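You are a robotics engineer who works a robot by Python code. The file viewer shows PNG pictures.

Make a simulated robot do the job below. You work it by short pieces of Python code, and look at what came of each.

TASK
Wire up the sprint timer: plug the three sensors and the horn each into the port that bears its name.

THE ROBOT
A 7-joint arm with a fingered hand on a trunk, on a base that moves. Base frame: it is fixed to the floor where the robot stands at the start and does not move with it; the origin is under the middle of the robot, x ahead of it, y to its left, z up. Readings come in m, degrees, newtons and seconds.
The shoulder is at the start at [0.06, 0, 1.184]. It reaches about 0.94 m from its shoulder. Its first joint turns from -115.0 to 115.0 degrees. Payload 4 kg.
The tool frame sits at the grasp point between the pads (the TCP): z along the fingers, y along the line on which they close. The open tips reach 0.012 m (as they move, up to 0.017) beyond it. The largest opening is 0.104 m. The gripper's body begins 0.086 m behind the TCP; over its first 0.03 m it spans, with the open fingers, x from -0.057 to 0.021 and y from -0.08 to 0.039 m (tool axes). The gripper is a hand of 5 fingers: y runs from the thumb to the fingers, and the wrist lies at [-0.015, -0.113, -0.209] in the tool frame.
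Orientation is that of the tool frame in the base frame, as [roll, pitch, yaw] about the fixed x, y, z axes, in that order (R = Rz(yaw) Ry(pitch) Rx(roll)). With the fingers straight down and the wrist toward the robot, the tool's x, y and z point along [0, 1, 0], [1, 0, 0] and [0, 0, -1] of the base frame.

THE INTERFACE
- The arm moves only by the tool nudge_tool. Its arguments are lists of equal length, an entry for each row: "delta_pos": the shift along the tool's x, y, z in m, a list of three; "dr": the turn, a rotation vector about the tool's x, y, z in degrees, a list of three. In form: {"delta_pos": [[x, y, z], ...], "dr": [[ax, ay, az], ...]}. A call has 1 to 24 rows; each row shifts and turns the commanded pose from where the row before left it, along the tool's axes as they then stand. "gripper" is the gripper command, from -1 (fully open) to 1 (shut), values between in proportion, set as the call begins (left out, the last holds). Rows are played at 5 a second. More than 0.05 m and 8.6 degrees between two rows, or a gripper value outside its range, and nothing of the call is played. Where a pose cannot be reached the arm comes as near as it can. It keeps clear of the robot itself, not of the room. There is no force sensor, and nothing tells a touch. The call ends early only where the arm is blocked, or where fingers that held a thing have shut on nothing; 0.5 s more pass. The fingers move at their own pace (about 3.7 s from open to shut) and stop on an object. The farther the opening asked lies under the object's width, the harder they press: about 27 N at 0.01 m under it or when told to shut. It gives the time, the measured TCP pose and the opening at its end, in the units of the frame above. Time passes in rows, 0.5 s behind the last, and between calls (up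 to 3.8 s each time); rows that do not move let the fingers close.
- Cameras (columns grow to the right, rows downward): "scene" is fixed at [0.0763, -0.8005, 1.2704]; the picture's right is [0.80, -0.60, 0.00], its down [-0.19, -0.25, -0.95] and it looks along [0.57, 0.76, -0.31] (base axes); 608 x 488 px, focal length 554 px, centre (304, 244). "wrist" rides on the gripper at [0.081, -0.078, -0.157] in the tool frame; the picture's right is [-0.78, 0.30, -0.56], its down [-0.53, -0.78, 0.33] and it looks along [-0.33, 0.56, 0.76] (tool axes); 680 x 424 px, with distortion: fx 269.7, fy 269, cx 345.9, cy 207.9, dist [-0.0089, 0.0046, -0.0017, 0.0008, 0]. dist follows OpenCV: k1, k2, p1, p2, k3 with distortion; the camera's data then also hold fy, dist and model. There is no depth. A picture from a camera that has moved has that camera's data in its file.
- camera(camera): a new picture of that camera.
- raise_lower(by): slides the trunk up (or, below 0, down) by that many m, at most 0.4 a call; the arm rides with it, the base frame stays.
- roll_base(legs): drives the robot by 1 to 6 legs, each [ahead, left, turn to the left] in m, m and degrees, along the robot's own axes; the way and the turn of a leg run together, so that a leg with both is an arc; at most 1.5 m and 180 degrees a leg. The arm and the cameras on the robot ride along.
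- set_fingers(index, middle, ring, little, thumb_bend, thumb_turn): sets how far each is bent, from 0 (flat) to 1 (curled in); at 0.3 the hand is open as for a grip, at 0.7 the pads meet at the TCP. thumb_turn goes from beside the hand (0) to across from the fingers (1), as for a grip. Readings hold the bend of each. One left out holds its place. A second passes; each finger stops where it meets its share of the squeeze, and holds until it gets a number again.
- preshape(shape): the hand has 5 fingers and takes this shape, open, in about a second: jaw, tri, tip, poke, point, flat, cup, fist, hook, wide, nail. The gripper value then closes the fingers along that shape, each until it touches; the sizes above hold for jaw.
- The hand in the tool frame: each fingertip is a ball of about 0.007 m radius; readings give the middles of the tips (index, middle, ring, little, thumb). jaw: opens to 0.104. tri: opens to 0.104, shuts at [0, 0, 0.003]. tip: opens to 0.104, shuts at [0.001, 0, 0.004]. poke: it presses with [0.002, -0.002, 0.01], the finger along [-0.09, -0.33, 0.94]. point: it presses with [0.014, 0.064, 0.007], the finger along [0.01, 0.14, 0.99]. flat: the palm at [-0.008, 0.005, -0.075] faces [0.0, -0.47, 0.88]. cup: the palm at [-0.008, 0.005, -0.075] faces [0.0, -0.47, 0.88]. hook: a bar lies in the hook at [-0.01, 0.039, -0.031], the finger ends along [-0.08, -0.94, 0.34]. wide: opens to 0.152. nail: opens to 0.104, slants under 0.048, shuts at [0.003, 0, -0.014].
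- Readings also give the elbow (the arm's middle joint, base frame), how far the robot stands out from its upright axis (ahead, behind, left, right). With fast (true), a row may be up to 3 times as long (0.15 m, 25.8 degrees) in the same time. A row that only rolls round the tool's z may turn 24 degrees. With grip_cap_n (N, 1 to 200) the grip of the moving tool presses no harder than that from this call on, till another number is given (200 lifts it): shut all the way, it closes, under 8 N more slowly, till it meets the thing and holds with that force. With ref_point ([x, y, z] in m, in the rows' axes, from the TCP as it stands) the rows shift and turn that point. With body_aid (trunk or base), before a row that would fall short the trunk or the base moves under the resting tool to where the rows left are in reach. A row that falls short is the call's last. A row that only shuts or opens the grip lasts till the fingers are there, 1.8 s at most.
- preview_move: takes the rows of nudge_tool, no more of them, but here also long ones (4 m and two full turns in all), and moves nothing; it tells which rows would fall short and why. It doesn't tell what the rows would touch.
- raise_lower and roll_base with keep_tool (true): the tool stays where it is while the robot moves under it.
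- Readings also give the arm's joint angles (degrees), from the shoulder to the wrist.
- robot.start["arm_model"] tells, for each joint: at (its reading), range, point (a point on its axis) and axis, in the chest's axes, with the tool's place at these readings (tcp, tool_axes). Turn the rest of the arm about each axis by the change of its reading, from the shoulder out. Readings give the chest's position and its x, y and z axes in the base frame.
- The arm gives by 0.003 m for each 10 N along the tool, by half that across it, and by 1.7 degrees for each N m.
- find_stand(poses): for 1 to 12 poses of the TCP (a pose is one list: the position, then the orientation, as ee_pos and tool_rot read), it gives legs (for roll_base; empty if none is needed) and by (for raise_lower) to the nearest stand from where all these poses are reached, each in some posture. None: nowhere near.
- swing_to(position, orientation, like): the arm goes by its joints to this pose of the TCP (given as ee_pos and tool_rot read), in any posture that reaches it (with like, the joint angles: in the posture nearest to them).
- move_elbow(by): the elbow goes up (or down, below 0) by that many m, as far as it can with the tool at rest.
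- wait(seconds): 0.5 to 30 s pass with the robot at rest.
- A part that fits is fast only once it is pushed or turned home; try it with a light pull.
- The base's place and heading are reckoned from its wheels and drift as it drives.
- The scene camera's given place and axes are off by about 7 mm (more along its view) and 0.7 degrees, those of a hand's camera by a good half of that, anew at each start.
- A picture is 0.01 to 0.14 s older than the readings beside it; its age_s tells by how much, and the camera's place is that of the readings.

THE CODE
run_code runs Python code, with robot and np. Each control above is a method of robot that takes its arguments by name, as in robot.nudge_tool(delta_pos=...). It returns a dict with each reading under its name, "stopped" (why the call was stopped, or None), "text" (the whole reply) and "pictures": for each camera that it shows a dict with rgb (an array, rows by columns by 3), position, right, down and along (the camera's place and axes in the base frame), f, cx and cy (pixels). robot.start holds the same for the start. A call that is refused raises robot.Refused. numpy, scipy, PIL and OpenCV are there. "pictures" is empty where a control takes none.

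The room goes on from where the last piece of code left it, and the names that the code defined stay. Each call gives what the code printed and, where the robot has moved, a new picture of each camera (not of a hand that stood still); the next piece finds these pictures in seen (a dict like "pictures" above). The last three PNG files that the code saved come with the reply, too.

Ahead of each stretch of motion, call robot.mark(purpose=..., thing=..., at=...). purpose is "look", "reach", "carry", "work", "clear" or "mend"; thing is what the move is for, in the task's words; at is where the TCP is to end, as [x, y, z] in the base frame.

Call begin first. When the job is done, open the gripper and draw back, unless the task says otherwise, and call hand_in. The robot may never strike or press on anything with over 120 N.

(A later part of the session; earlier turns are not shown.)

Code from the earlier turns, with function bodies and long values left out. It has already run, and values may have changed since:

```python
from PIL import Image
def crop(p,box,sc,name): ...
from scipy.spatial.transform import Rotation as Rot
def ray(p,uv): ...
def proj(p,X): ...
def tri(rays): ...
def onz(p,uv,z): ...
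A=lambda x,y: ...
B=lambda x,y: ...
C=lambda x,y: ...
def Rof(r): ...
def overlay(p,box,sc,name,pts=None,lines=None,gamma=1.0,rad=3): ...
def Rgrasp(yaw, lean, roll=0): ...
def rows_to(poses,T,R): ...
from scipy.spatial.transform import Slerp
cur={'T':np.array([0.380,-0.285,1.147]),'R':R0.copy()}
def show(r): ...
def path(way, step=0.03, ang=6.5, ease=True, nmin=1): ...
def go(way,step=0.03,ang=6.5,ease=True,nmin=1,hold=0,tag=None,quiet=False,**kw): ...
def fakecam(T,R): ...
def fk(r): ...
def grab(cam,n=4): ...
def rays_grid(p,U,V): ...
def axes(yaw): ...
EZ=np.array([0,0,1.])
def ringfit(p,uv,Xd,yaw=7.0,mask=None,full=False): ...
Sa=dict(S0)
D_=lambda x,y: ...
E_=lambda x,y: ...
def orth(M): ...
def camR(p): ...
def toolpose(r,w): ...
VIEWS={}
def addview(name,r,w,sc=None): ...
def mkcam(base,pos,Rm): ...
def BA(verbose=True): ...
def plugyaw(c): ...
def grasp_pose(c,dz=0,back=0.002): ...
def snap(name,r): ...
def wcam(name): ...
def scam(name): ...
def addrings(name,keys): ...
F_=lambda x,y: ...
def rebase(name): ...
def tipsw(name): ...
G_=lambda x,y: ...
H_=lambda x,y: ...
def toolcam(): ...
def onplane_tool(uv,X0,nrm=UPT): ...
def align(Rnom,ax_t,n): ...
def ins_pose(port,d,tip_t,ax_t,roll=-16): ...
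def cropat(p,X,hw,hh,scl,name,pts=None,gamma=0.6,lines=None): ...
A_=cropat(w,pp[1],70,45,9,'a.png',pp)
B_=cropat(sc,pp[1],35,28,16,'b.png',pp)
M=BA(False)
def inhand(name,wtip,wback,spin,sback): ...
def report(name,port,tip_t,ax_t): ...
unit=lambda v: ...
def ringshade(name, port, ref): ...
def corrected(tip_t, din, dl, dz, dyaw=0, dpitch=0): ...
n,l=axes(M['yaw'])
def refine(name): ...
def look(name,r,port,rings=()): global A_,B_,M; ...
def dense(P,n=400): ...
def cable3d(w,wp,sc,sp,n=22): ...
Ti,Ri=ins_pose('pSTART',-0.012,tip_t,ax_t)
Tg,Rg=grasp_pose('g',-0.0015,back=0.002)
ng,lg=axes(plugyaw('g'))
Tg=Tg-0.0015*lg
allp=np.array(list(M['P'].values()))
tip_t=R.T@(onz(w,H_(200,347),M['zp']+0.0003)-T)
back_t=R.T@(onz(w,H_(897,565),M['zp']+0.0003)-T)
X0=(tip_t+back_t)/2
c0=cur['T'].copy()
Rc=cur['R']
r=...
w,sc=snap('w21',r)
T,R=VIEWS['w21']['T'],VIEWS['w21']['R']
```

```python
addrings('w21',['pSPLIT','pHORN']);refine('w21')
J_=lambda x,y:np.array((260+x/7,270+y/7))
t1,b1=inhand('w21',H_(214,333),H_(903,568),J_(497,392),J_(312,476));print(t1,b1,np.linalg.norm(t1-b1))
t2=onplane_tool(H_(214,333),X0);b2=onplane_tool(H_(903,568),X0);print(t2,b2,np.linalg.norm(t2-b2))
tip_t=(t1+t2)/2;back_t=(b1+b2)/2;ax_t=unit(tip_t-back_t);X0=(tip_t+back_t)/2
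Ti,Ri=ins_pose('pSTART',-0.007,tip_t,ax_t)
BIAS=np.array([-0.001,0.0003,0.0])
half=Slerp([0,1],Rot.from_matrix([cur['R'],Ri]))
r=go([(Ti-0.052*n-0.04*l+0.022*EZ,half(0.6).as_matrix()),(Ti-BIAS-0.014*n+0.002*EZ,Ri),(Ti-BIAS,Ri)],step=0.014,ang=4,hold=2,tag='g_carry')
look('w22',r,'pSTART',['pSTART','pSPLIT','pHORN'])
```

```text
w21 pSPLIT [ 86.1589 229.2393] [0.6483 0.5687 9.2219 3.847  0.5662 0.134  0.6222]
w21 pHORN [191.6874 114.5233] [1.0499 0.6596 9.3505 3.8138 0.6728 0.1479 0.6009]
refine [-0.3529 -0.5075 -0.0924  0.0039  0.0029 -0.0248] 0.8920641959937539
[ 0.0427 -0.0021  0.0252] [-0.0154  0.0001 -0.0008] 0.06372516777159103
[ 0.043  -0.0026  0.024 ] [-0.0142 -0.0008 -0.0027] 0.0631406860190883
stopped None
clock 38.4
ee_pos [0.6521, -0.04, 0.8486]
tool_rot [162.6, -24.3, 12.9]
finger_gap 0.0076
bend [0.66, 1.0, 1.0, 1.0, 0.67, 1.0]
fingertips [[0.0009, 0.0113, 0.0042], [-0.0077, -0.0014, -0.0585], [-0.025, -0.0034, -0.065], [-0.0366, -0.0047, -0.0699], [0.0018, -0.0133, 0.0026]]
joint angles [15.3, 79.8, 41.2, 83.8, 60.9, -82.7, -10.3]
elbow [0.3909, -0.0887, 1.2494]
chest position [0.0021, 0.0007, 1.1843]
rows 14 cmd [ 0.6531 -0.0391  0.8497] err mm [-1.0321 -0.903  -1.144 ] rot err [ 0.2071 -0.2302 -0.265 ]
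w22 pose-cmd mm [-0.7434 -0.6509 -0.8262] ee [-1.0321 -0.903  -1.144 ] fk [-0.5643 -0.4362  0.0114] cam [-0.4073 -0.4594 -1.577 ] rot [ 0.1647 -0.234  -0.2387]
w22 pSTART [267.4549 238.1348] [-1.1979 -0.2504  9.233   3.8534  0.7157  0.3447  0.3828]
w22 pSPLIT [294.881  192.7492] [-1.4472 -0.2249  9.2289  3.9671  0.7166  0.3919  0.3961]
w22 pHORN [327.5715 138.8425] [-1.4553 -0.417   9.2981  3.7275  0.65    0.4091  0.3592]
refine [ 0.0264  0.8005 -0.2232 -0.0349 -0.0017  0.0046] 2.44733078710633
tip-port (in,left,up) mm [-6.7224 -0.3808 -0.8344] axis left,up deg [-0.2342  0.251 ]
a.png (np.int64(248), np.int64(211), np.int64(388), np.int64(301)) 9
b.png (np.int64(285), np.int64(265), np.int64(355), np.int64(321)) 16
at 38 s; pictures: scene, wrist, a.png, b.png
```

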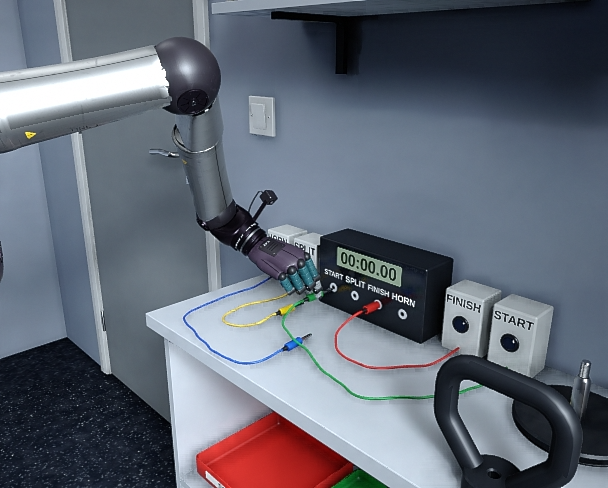

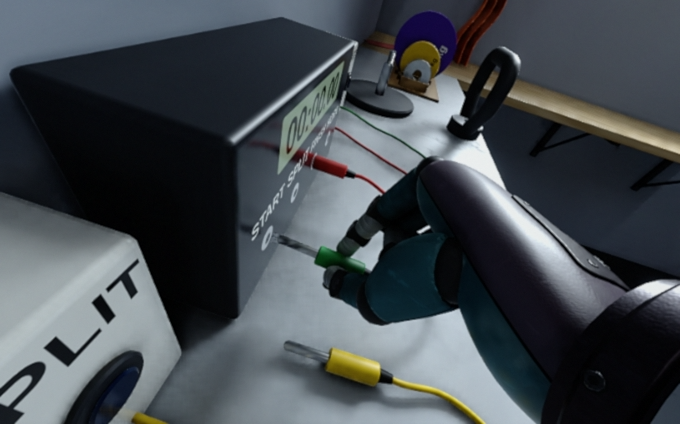

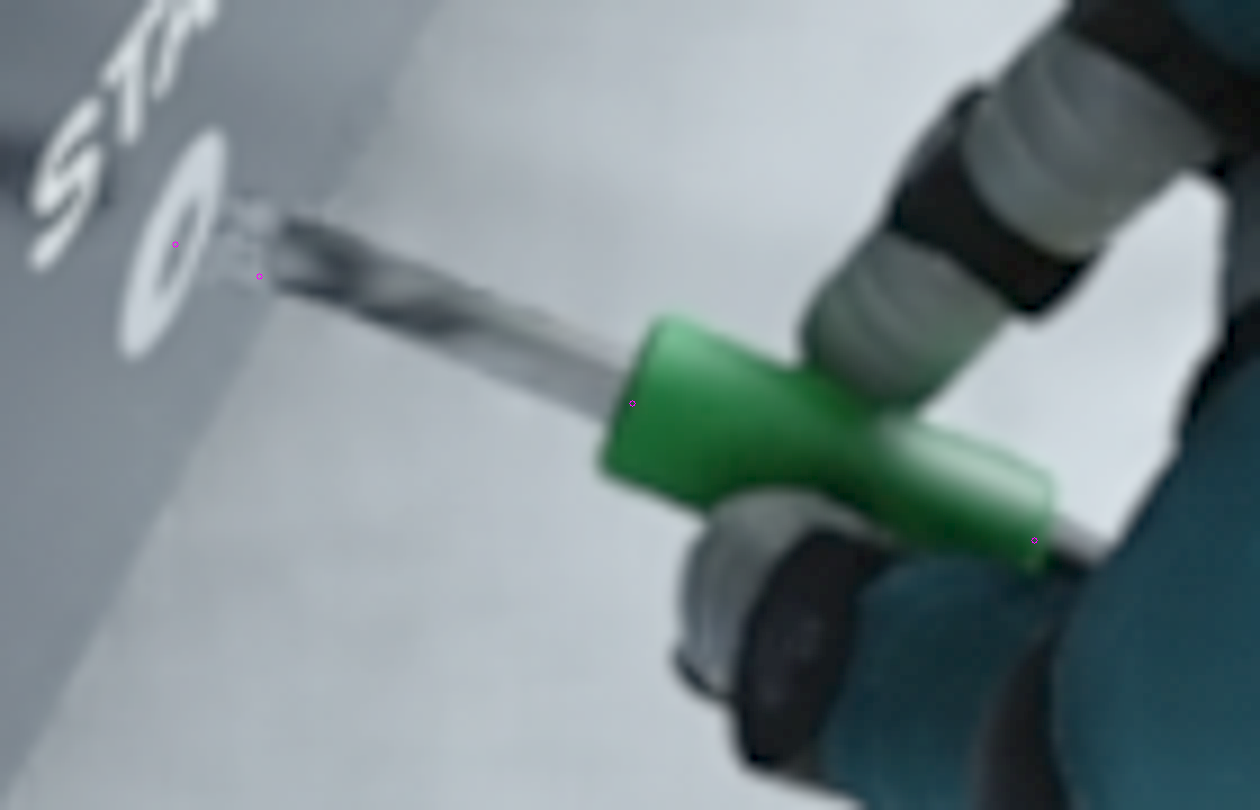

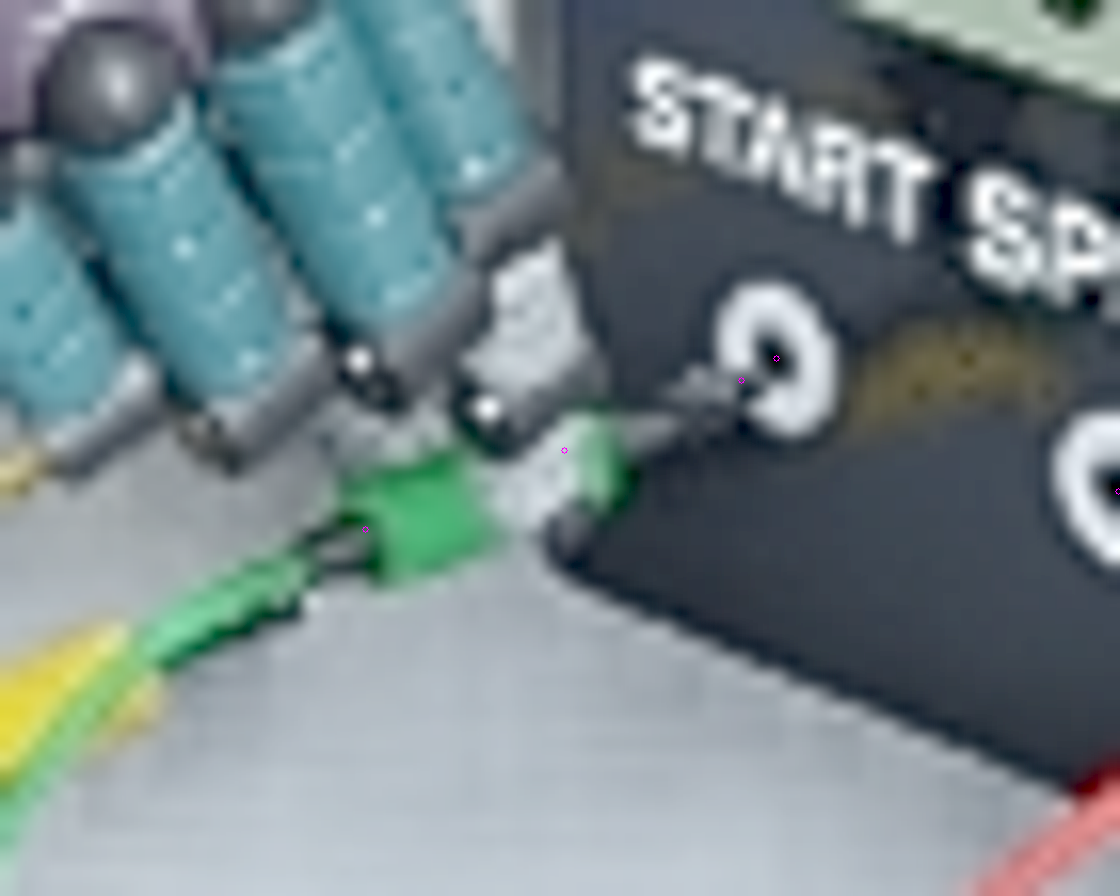

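```python
sp=ringshade('w22','pSTART',Sa);print(sp,B_(725,396))
for q in (sp,B_(725,396)):
    t1,b1=inhand('w22',A_(262,245),A_(1030,548),q,B_(362,535));print(t1,b1,np.linalg.norm(t1-b1));report('w22','pSTART',t1,unit(t1-b1))
t2=onplane_tool(A_(262,245),X0);b2=onplane_tool(A_(1030,548),X0);print(t2,b2,np.linalg.norm(t2-b2));report('w22','pSTART',t2,unit(t2-b2))
```

```text
[0.  0.  0.  0.  0.  0.  0.  0.  0.  0.  0.  0.  0.  0.  0.  0.  0.  0.  0.  0.  0.  0.  0.  0.  0.  0.  0.  0.  0.2 0.5 0.8 0.8 0.7 0.4 0.  0. ] -52.30205928423231
[332.0163 289.1897] [330.3125 289.75  ]
[0.0436 0.0003 0.0256] [-0.015  -0.0009 -0.0012] 0.06439215581630628
tip-port (in,left,up) mm [-5.8078 -3.1789 -0.6362] axis left,up deg [-2.9719  1.072 ]
[0.0436 0.0003 0.0254] [-0.015  -0.0009 -0.0012] 0.06435551238347688
tip-port (in,left,up) mm [-5.8415 -3.0701 -0.5024] axis left,up deg [-2.8772  1.1912]
[0.0436 0.0002 0.0252] [-0.0146 -0.0012 -0.0019] 0.06420617029689162
tip-port (in,left,up) mm [-5.8764 -2.9574 -0.3639] axis left,up deg [-3.3016  0.657 ]
at 38 s; pictures: none, as the robot has not moved
```

```python
tip_t=(t1+t2)/2;back_t=(b1+b2)/2;ax_t=unit(tip_t-back_t)
robot.mark(purpose='work',thing='START sensor plug into the START port',at=(cur['T']+0.038*n).tolist())
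Ta,Ra=corrected(tip_t,2.5,2.8,0.3,3.0,-0.9)
r=go([(Ta,Ra),(Ta+0.009*n,Ra)],step=0.002,ang=1.5,hold=1,tag='g_enter')
look('w23',r,'pSTART',['pSPLIT'])
```

```text
stopped None
clock 40.3
ee_pos [0.6652, -0.0374, 0.8494]
tool_rot [162.7, -23.2, 16.0]
finger_gap 0.0087
bend [0.66, 1.0, 1.0, 1.0, 0.66, 1.0]
fingertips [[0.0009, 0.0113, 0.0042], [-0.0077, -0.0014, -0.0585], [-0.025, -0.0034, -0.065], [-0.0366, -0.0047, -0.0699], [0.0018, -0.0133, 0.0026]]
joint angles [15.2, 79.4, 40.8, 82.8, 60.0, -80.1, -13.5]
elbow [0.3907, -0.0894, 1.2484]
chest position [0.0022, 0.0007, 1.1843]
rows 9 cmd [ 0.6645 -0.0374  0.8508] err mm [ 0.7171 -0.0233 -1.4321] rot err [ 0.146  -0.0249 -0.1275]
w23 pose-cmd mm [ 0.3074  0.3929 -0.5509] ee [ 0.7171 -0.0233 -1.4321] fk [-0.0151  0.7536  0.1729] cam [-0.0501  0.698   0.165 ] rot [ 0.1171 -0.0673 -0.1056]
w23 pSPLIT [312.7963 196.8151] [1.496  2.1133 9.0857 3.8737 0.7973 0.4184 0.3691]
refine [-0.3784  0.288  -0.4705  0.0062  0.0065 -0.001 ] 0.9657519561659732
tip-port (in,left,up) mm [ 6.3535  0.3414 -0.2532] axis left,up deg [ 0.0383 -0.1439]
a.png (np.int64(247), np.int64(209), np.int64(387), np.int64(299)) 9
b.png (np.int64(290), np.int64(263), np.int64(360), np.int64(319)) 16
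at 40 s; pictures: scene, wrist, a.png, b.png
```

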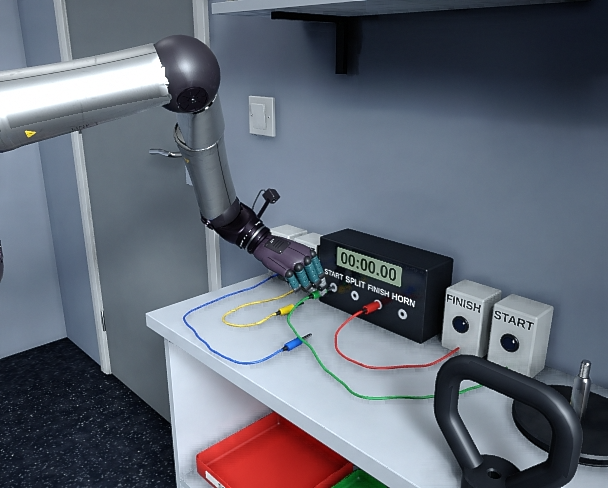

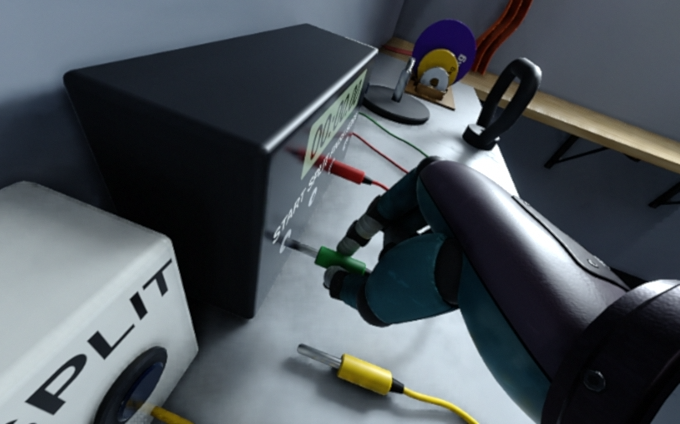

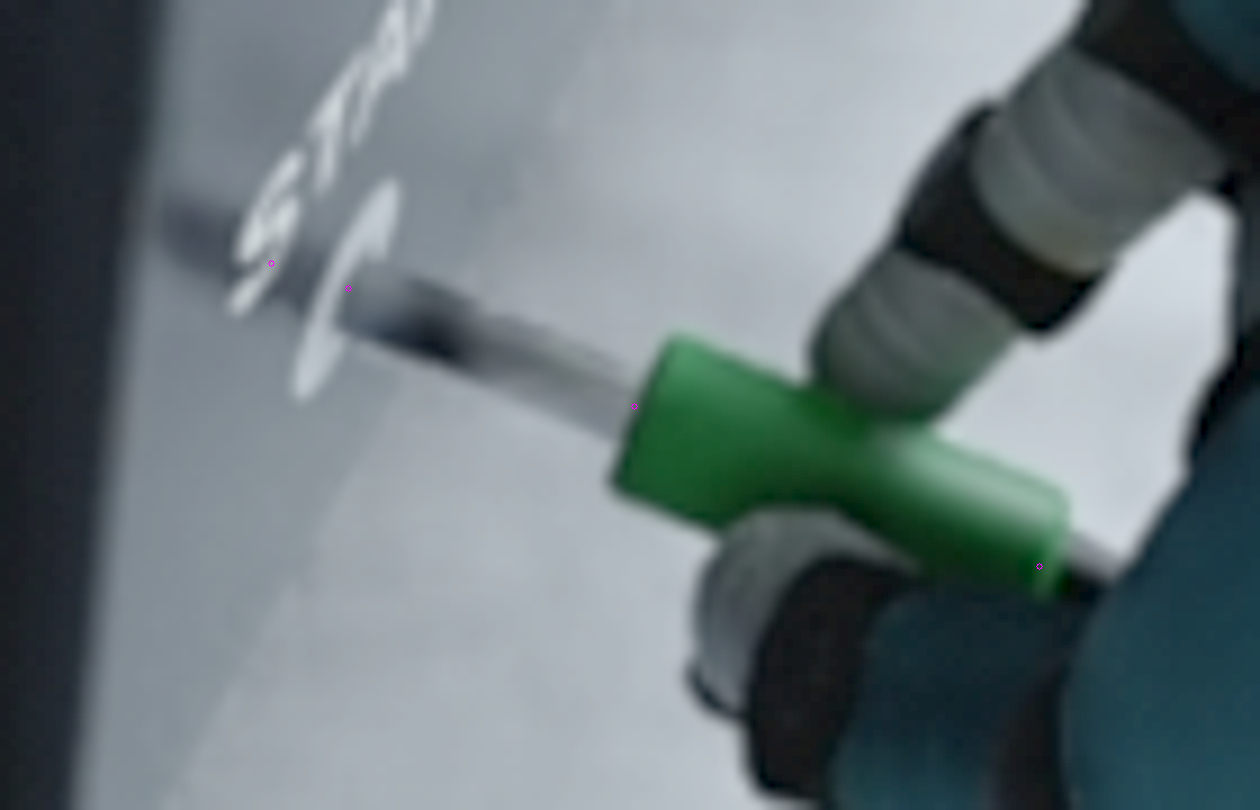

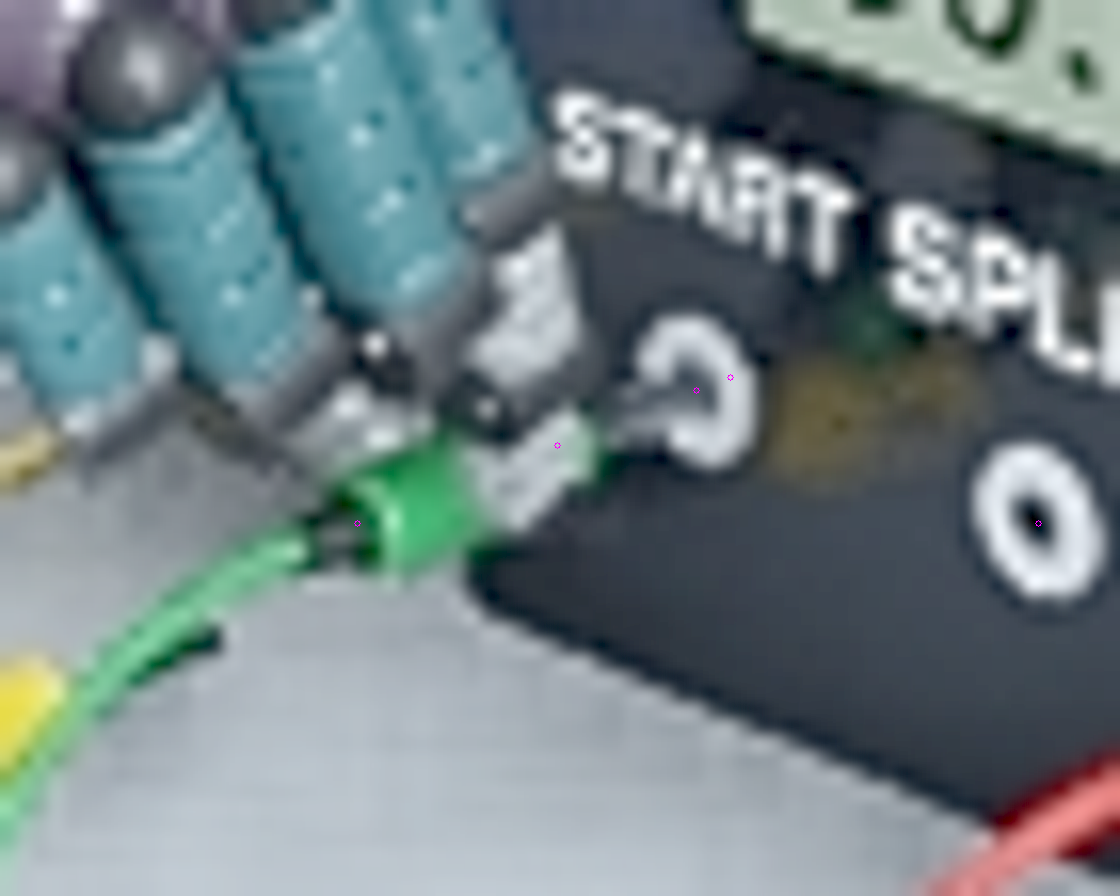

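```python
r=go([corrected(tip_t,16,0,0)],step=0.005,tag='g_slide',quiet=True)
assert r['stopped'] is None
r=go([corrected(tip_t,15,0.3,0)],step=0.0025,hold=1,grip_cap_n=22,tag='g_push')
look('w24',r,'pSTART')
```

```text
stopped None
clock 43.8
ee_pos [0.6913, -0.0337, 0.8511]
tool_rot [162.8, -23.1, 15.7]
finger_gap 0.0072
bend [0.68, 1.0, 1.0, 1.0, 0.66, 1.0]
fingertips [[0.001, 0.01, 0.0041], [-0.0082, -0.0023, -0.0588], [-0.025, -0.0034, -0.065], [-0.0368, -0.0052, -0.0705], [0.0003, -0.0114, 0.0016]]
joint angles [13.3, 81.1, 41.0, 75.9, 61.3, -78.5, -17.9]
elbow [0.396, -0.08, 1.2388]
chest position [0.0006, 0.0001, 1.1846]
rows 9 cmd [ 0.6952 -0.0329  0.8508] err mm [-3.8595 -0.7994  0.2679] rot err [ 0.207   0.0962 -0.3884]
w24 pose-cmd mm [-4.1936 -0.6012  0.3946] ee [-3.8595 -0.7994  0.2679] fk [-4.5551 -0.6694  0.6836] cam [-4.3124 -0.036   0.1741] rot [ 0.1455  0.112  -0.302 ]
refine [0. 0. 0. 0. 0. 0.] 0.0
tip-port (in,left,up) mm [33.0789 -0.2402  1.0148] axis left,up deg [-0.1567 -0.3124]
a.png (np.int64(247), np.int64(209), np.int64(387), np.int64(299)) 9
b.png (np.int64(299), np.int64(258), np.int64(369), np.int64(314)) 16
at 44 s; pictures: scene, wrist, a.png, b.png
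```

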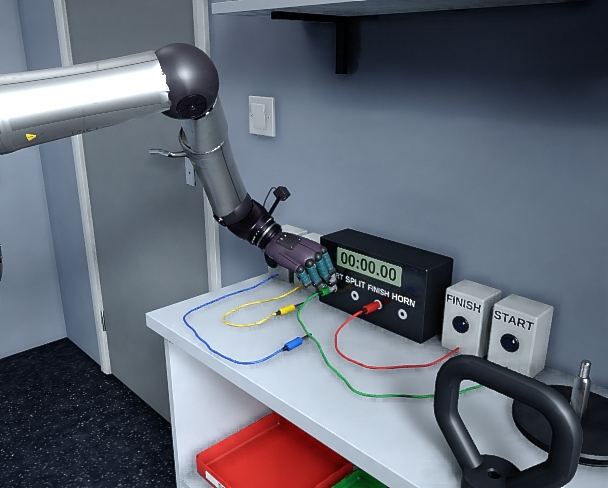

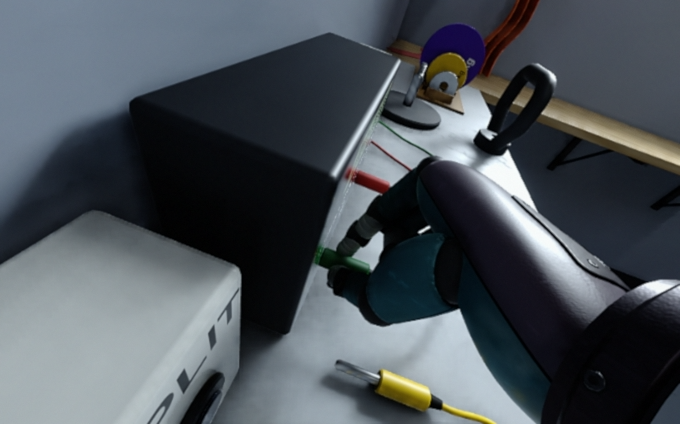

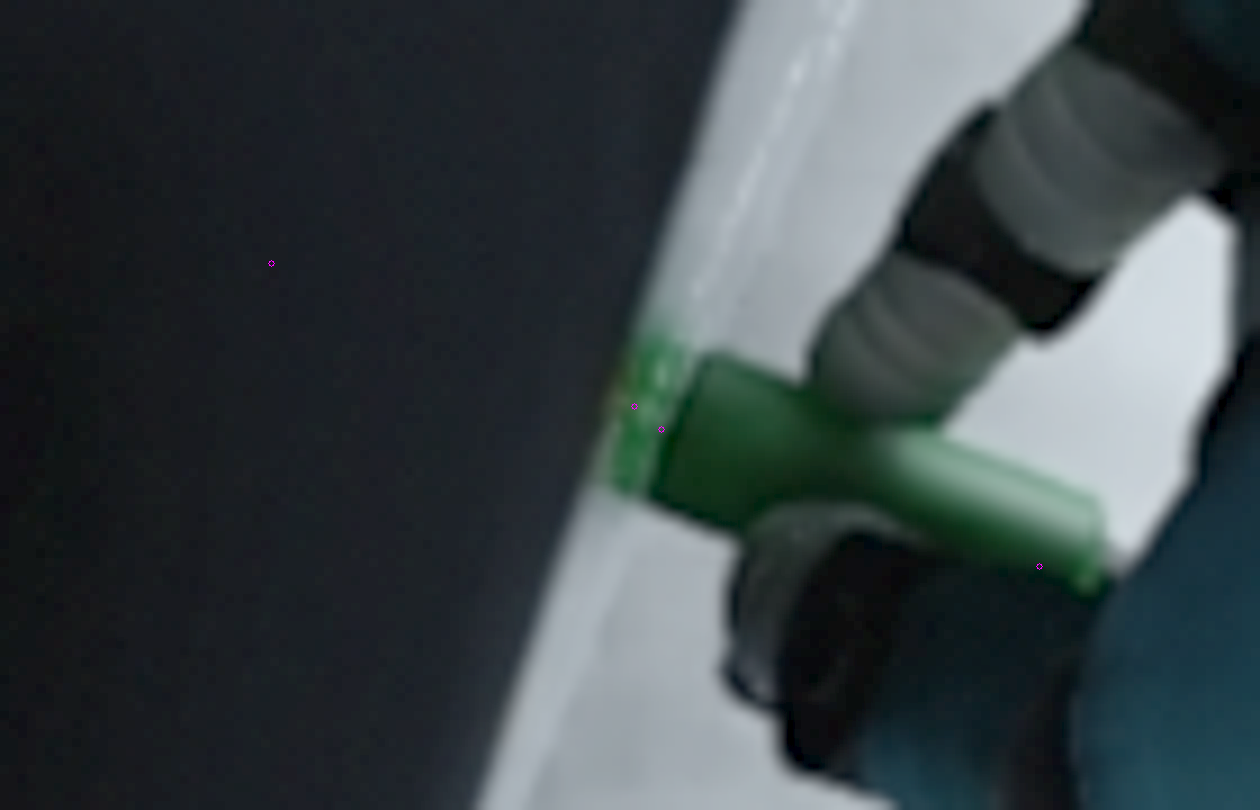

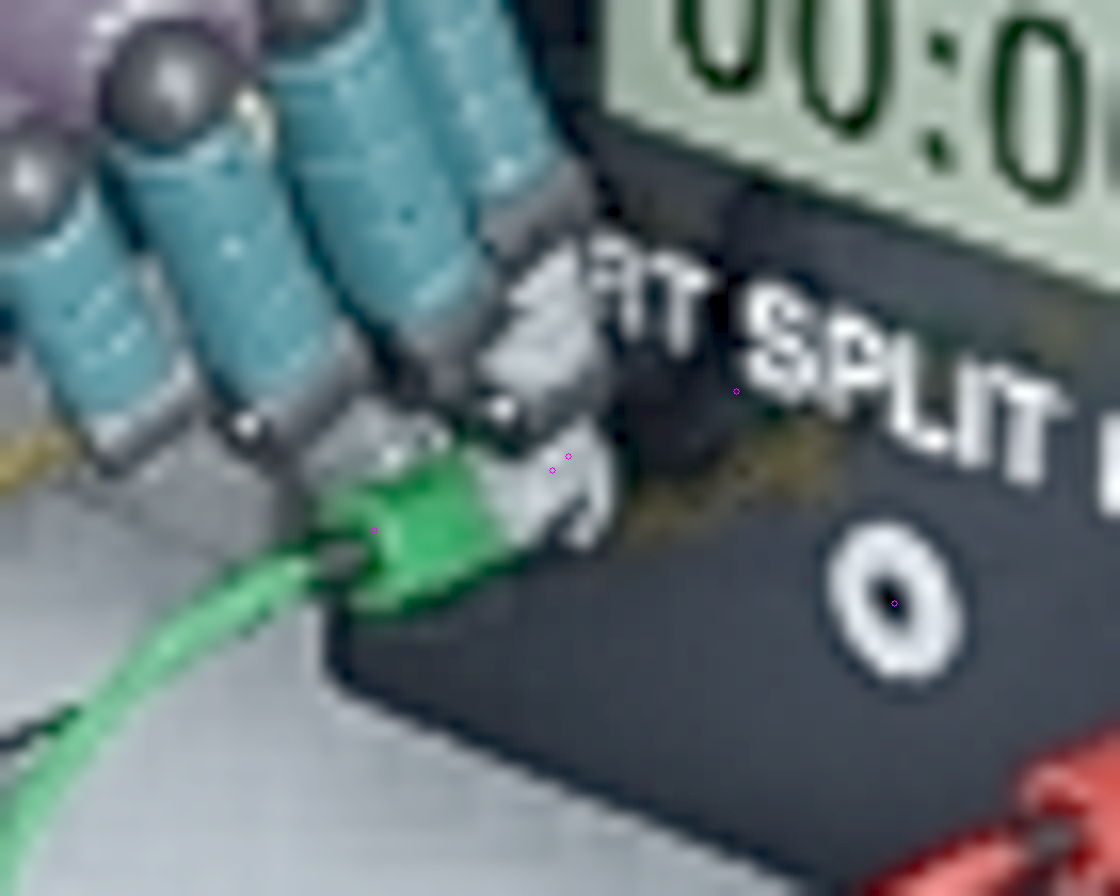

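```python
r=go([corrected(tip_t,2.4,0,0)],step=0.0012,hold=1,grip_cap_n=27,tag='g_push2')
look('w25',r,'pSTART')
def strip(vs,name='c.png'):
    ims=[]
    for v in vs:
        im=Image.fromarray(VIEWS[v]['w']['rgb']).crop((300,232,342,282)).resize((42*8,50*8),Image.BICUBIC);ims.append((255*(np.array(im)/255.)**0.6).astype(np.uint8))
    Image.fromarray(np.hstack(ims)).save(name)
strip(['w11','w13','w24','w25'])
```

```text
stopped None
clock 44.4
ee_pos [0.6918, -0.0336, 0.8513]
tool_rot [162.9, -22.8, 15.8]
finger_gap 0.007
bend [0.68, 1.0, 1.0, 1.0, 0.66, 1.0]
fingertips [[0.001, 0.01, 0.0041], [-0.0082, -0.0023, -0.0588], [-0.025, -0.0034, -0.065], [-0.0364, -0.005, -0.0711], [0.0003, -0.0114, 0.0016]]
joint angles [13.2, 81.1, 41.0, 75.5, 61.5, -78.4, -18.3]
elbow [0.396, -0.08, 1.2388]
chest position [0.0015, 0.001, 1.1821]
rows 3 cmd [ 0.6975 -0.0326  0.8508] err mm [-5.7376 -1.0229  0.4679] rot err [ 0.213   0.4102 -0.2499]
w25 pose-cmd mm [-5.3586 -0.7397  0.164 ] ee [-5.7376 -1.0229  0.4679] fk [-4.2721 -0.294  -0.8578] cam [-6.407  -0.8824  1.2685] rot [ 0.1328  0.3188 -0.247 ]
refine [0. 0. 0. 0. 0. 0.] 0.0
tip-port (in,left,up) mm [34.2878 -0.1705  0.6033] axis left,up deg [-0.1013 -0.5189]
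a.png (np.int64(247), np.int64(209), np.int64(387), np.int64(299)) 9
b.png (np.int64(300), np.int64(258), np.int64(370), np.int64(314)) 16
at 44 s; pictures: scene, wrist, a.png, b.png, c.png
```

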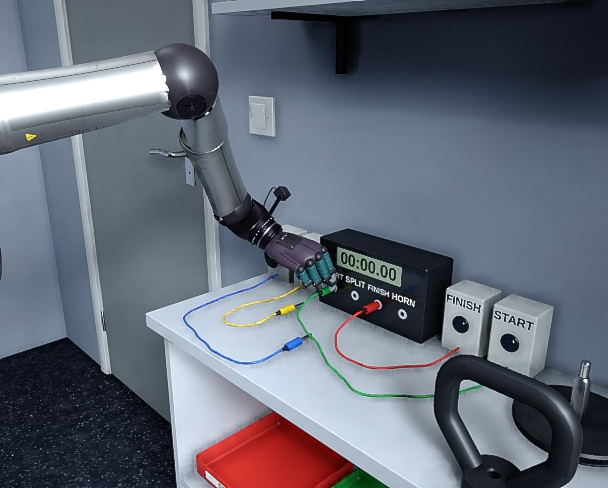

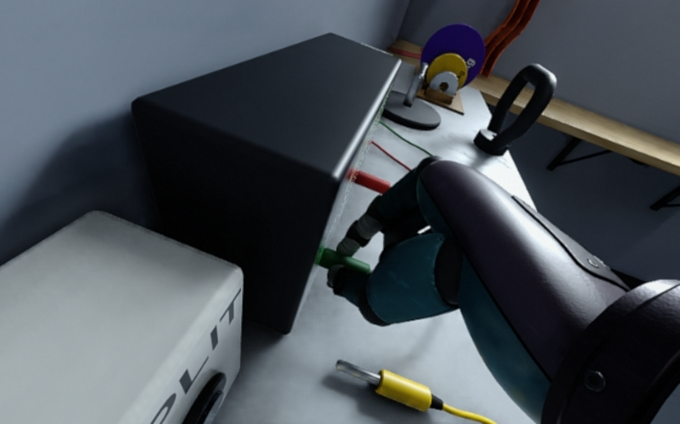

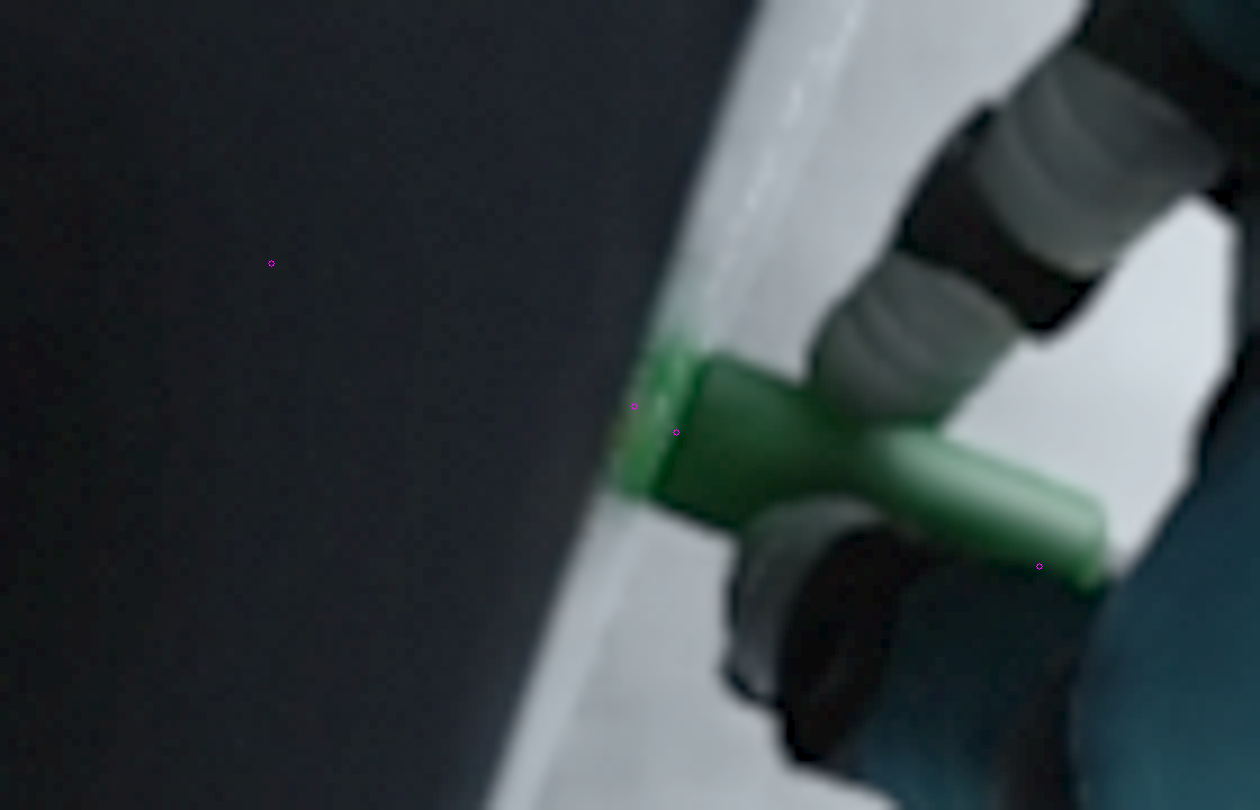

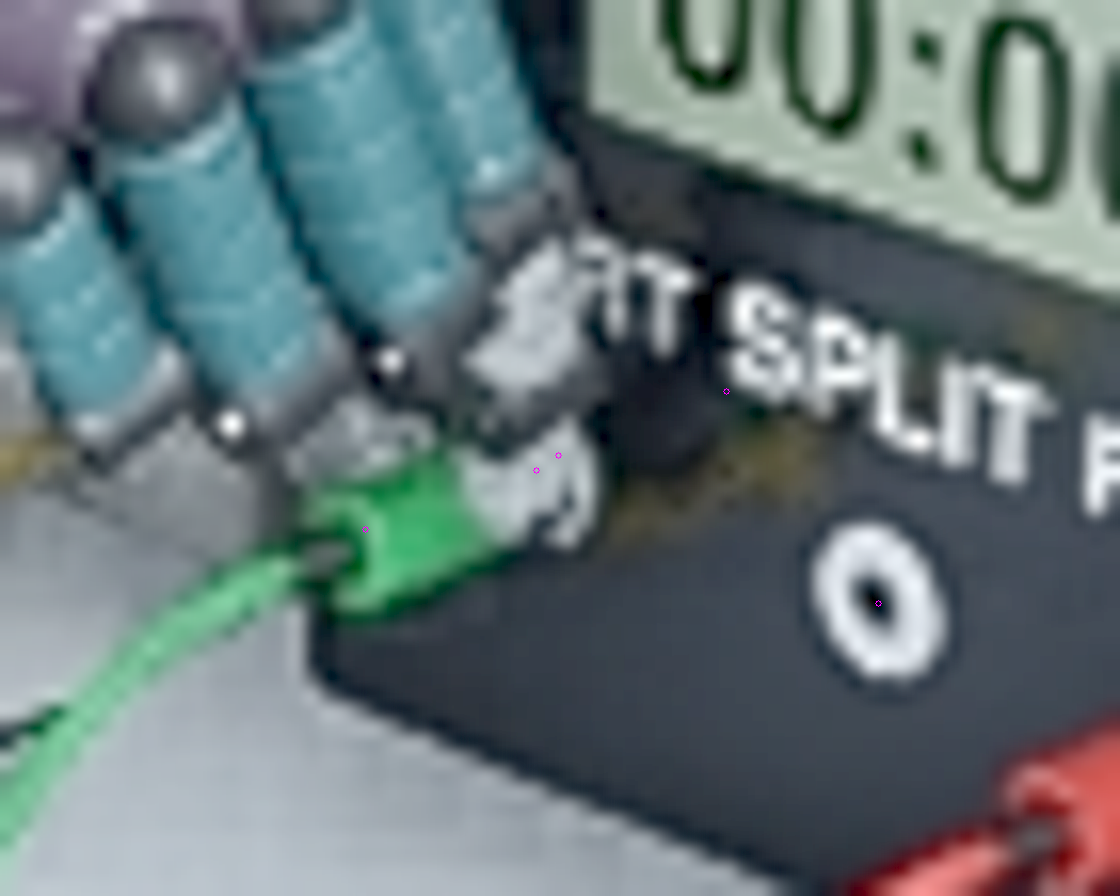

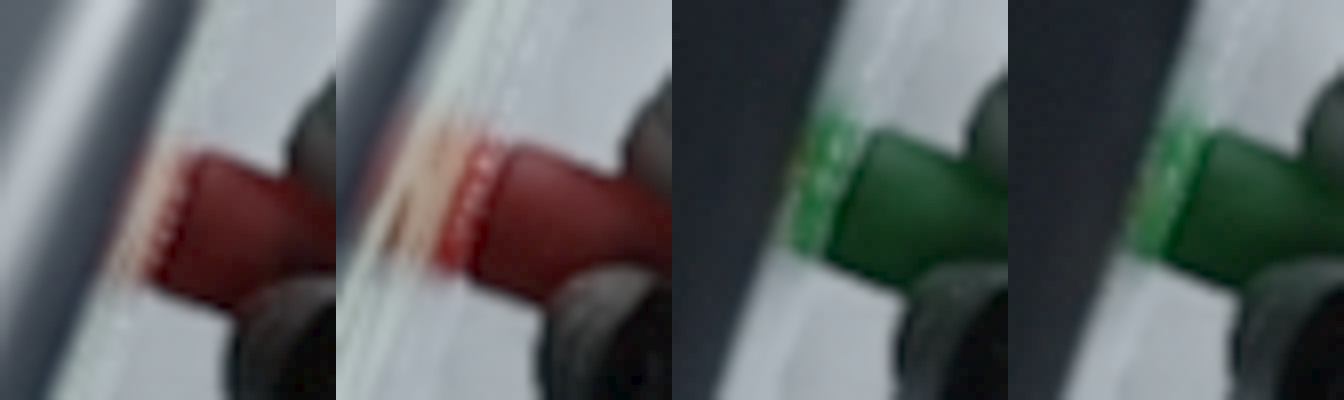

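```python
r=go([corrected(tip_t,-10.4,0,0)],step=0.003,hold=1,tag='g_pull')
look('w26',r,'pSTART')
strip(['w13','w24','w25','w26'])
overlay(scam('w26'),(220,260,420,410),6,'b.png',gamma=0.9)
```

```text
stopped None
clock 46.2
ee_pos [0.6891, -0.0336, 0.8497]
tool_rot [162.7, -23.2, 16.2]
finger_gap 0.007
bend [0.68, 1.0, 1.0, 1.0, 0.66, 1.0]
fingertips [[0.0011, 0.0092, 0.0034], [-0.0082, -0.0023, -0.0588], [-0.0246, -0.0049, -0.0656], [-0.0364, -0.005, -0.0711], [0.0035, -0.0113, 0.0025]]
joint angles [14.2, 80.9, 41.8, 77.5, 60.0, -79.2, -17.2]
elbow [0.3909, -0.0846, 1.2382]
chest position [0.0037, 0.0001, 1.1838]
rows 6 cmd [ 0.6872 -0.034   0.8508] err mm [ 1.8674  0.379  -1.1321] rot err [ 0.146  -0.0246  0.0725]
w26 pose-cmd mm [ 1.7287  0.248  -0.0762] ee [ 1.8674  0.379  -1.1321] fk [1.9779 0.3253 1.0721] cam [ 0.9807 -0.1822  0.2902] rot [ 0.108  -0.0972  0.1286]
refine [0. 0. 0. 0. 0. 0.] 0.0
tip-port (in,left,up) mm [31.0833  0.1741  0.7221] axis left,up deg [ 0.2735 -0.1097]
a.png (np.int64(247), np.int64(209), np.int64(387), np.int64(299)) 9
b.png (np.int64(299), np.int64(259), np.int64(369), np.int64(315)) 16
at 46 s; pictures: scene, wrist, a.png, c.png, b.png
```

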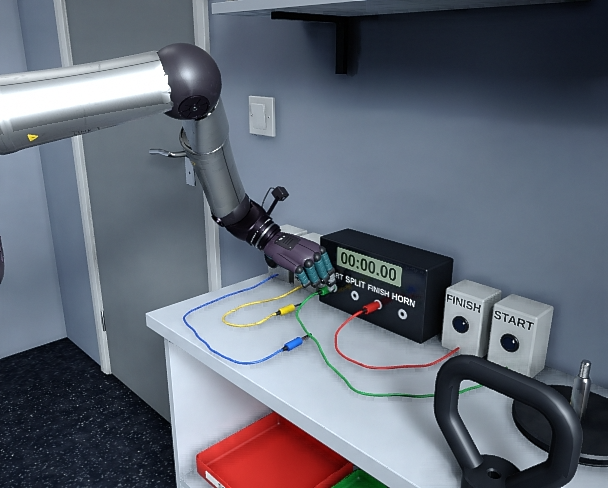

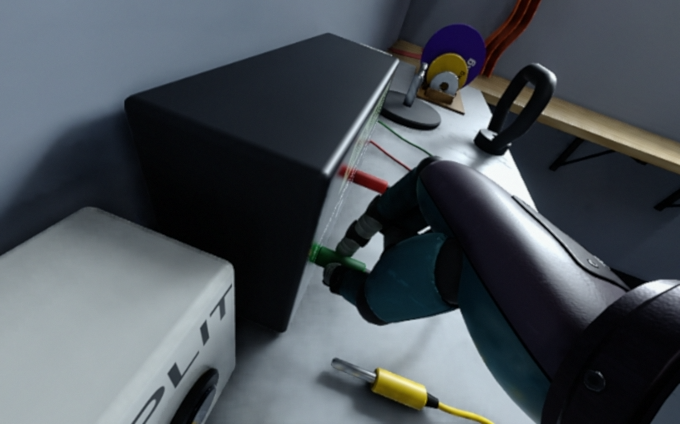

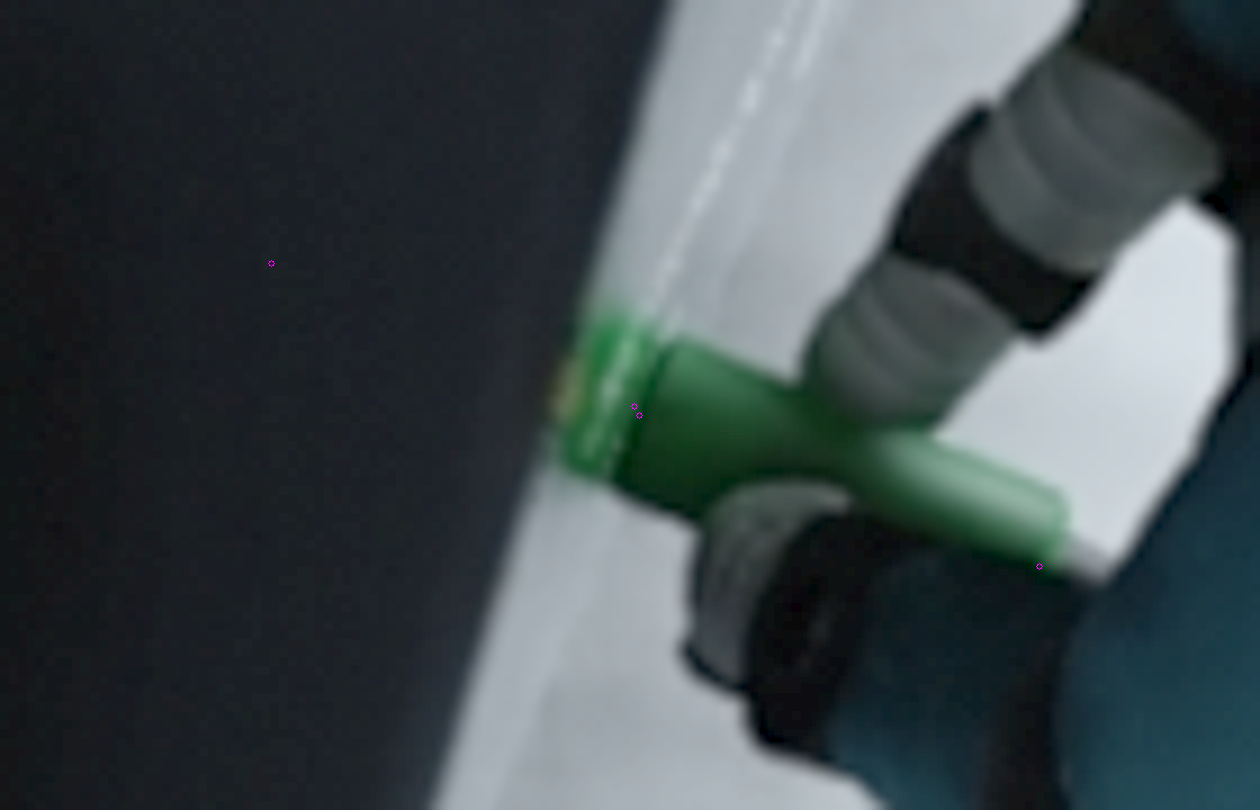

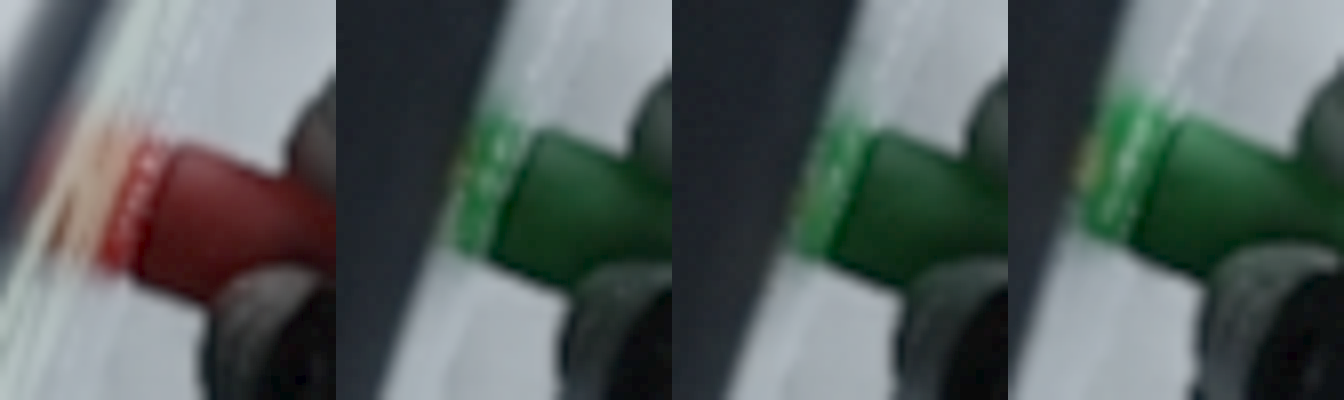

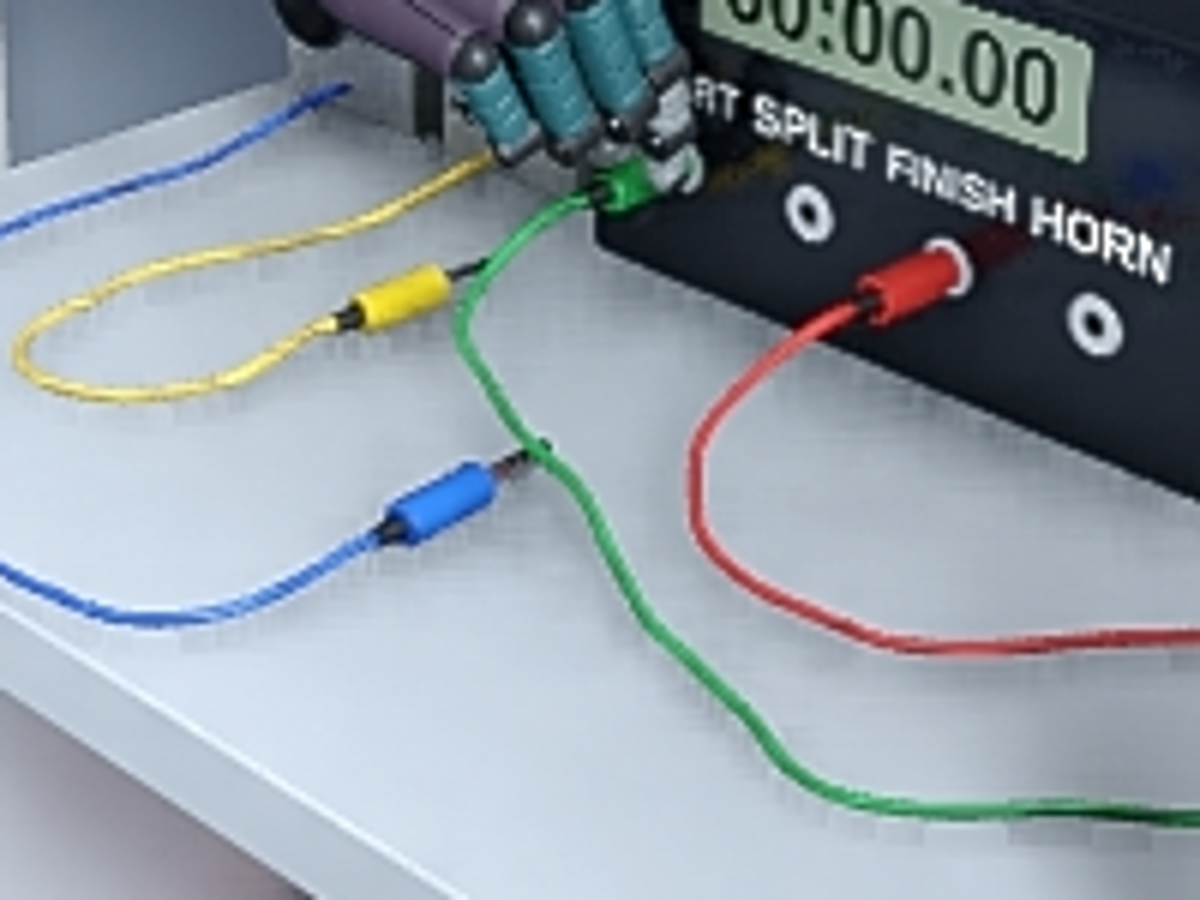

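```python
robot.mark(purpose='clear',thing='START sensor plug (green)',at=(cur['T']+0.03*EZ-0.015*n).tolist())
r=go([corrected(tip_t,2.0,0,0)],hold=1,gripper=0.42,tag='g_open',quiet=True)
assert r['finger_gap']>0.02 and r['stopped'] is None
Tg,Rg=grasp_pose('y',0.028)
robot.mark(purpose='reach',thing='SPLIT sensor plug (yellow)',at=grasp_pose('y')[0].tolist())
zt=cur['R'][:,2];half=Slerp([0,1],Rot.from_matrix([cur['R'],Rg]))
r=go([(cur['T']-0.03*zt,cur['R']),(Tg+0.028*EZ+0.010*n-0.004*l,half(0.85).as_matrix()),(Tg,Rg)],step=0.018,ang=4,hold=1,grip_cap_n=12,tag='y_over')
w,sc=snap('w27',r)
addrings('w27',['pSPLIT']);refine('w27');w=wcam('w27');print(tipsw('w27'))
allp=np.array(list(M['P'].values()))
overlay(w,(180,100,480,340),4,'a.png',proj(w,allp),gamma=0.8)
overlay(sc,(220,260,420,410),6,'b.png',proj(sc,allp),gamma=0.9)
```

```text
stopped None
clock 49.4
ee_pos [0.62, 0.0035, 0.8394]
tool_rot [179.9, -25.1, 8.1]
finger_gap 0.031
bend [0.58, 0.93, 0.95, 0.96, 0.58, 1.0]
fingertips [[-0.0002, 0.0217, 0.0039], [-0.0085, -0.0041, -0.0477], [-0.0248, -0.0063, -0.0556], [-0.0355, -0.0079, -0.0613], [0.0003, -0.024, 0.0033]]
joint angles [21.7, 77.4, 47.2, 93.6, 62.6, -73.7, -6.6]
elbow [0.3744, -0.1269, 1.2611]
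chest position [0.0034, 0.0012, 1.1832]
rows 9 cmd [0.6179 0.0039 0.8389] err mm [ 2.0608 -0.4361  0.461 ] rot err [-0.0757 -0.1117  0.01  ]
w27 pose-cmd mm [ 2.0966 -0.5494  0.6774] ee [ 2.0608 -0.4361  0.461 ] fk [ 2.4644 -0.0148  0.513 ] cam [ 1.5333 -1.7397  1.452 ] rot [-0.0892 -0.1493  0.0802]
w27 pSPLIT [293.0003 124.1223] [1.9357 2.1839 9.2605 3.8225 0.6282 0.3111 0.4666]
refine [-0.7367 -0.1005 -0.3346  0.0077  0.007  -0.019 ] 1.4791975373313344
[[ 0.6238 -0.018   0.8357]
 [ 0.6176  0.0273  0.8364]]
at 49 s; pictures: scene, wrist, a.png, b.png
```

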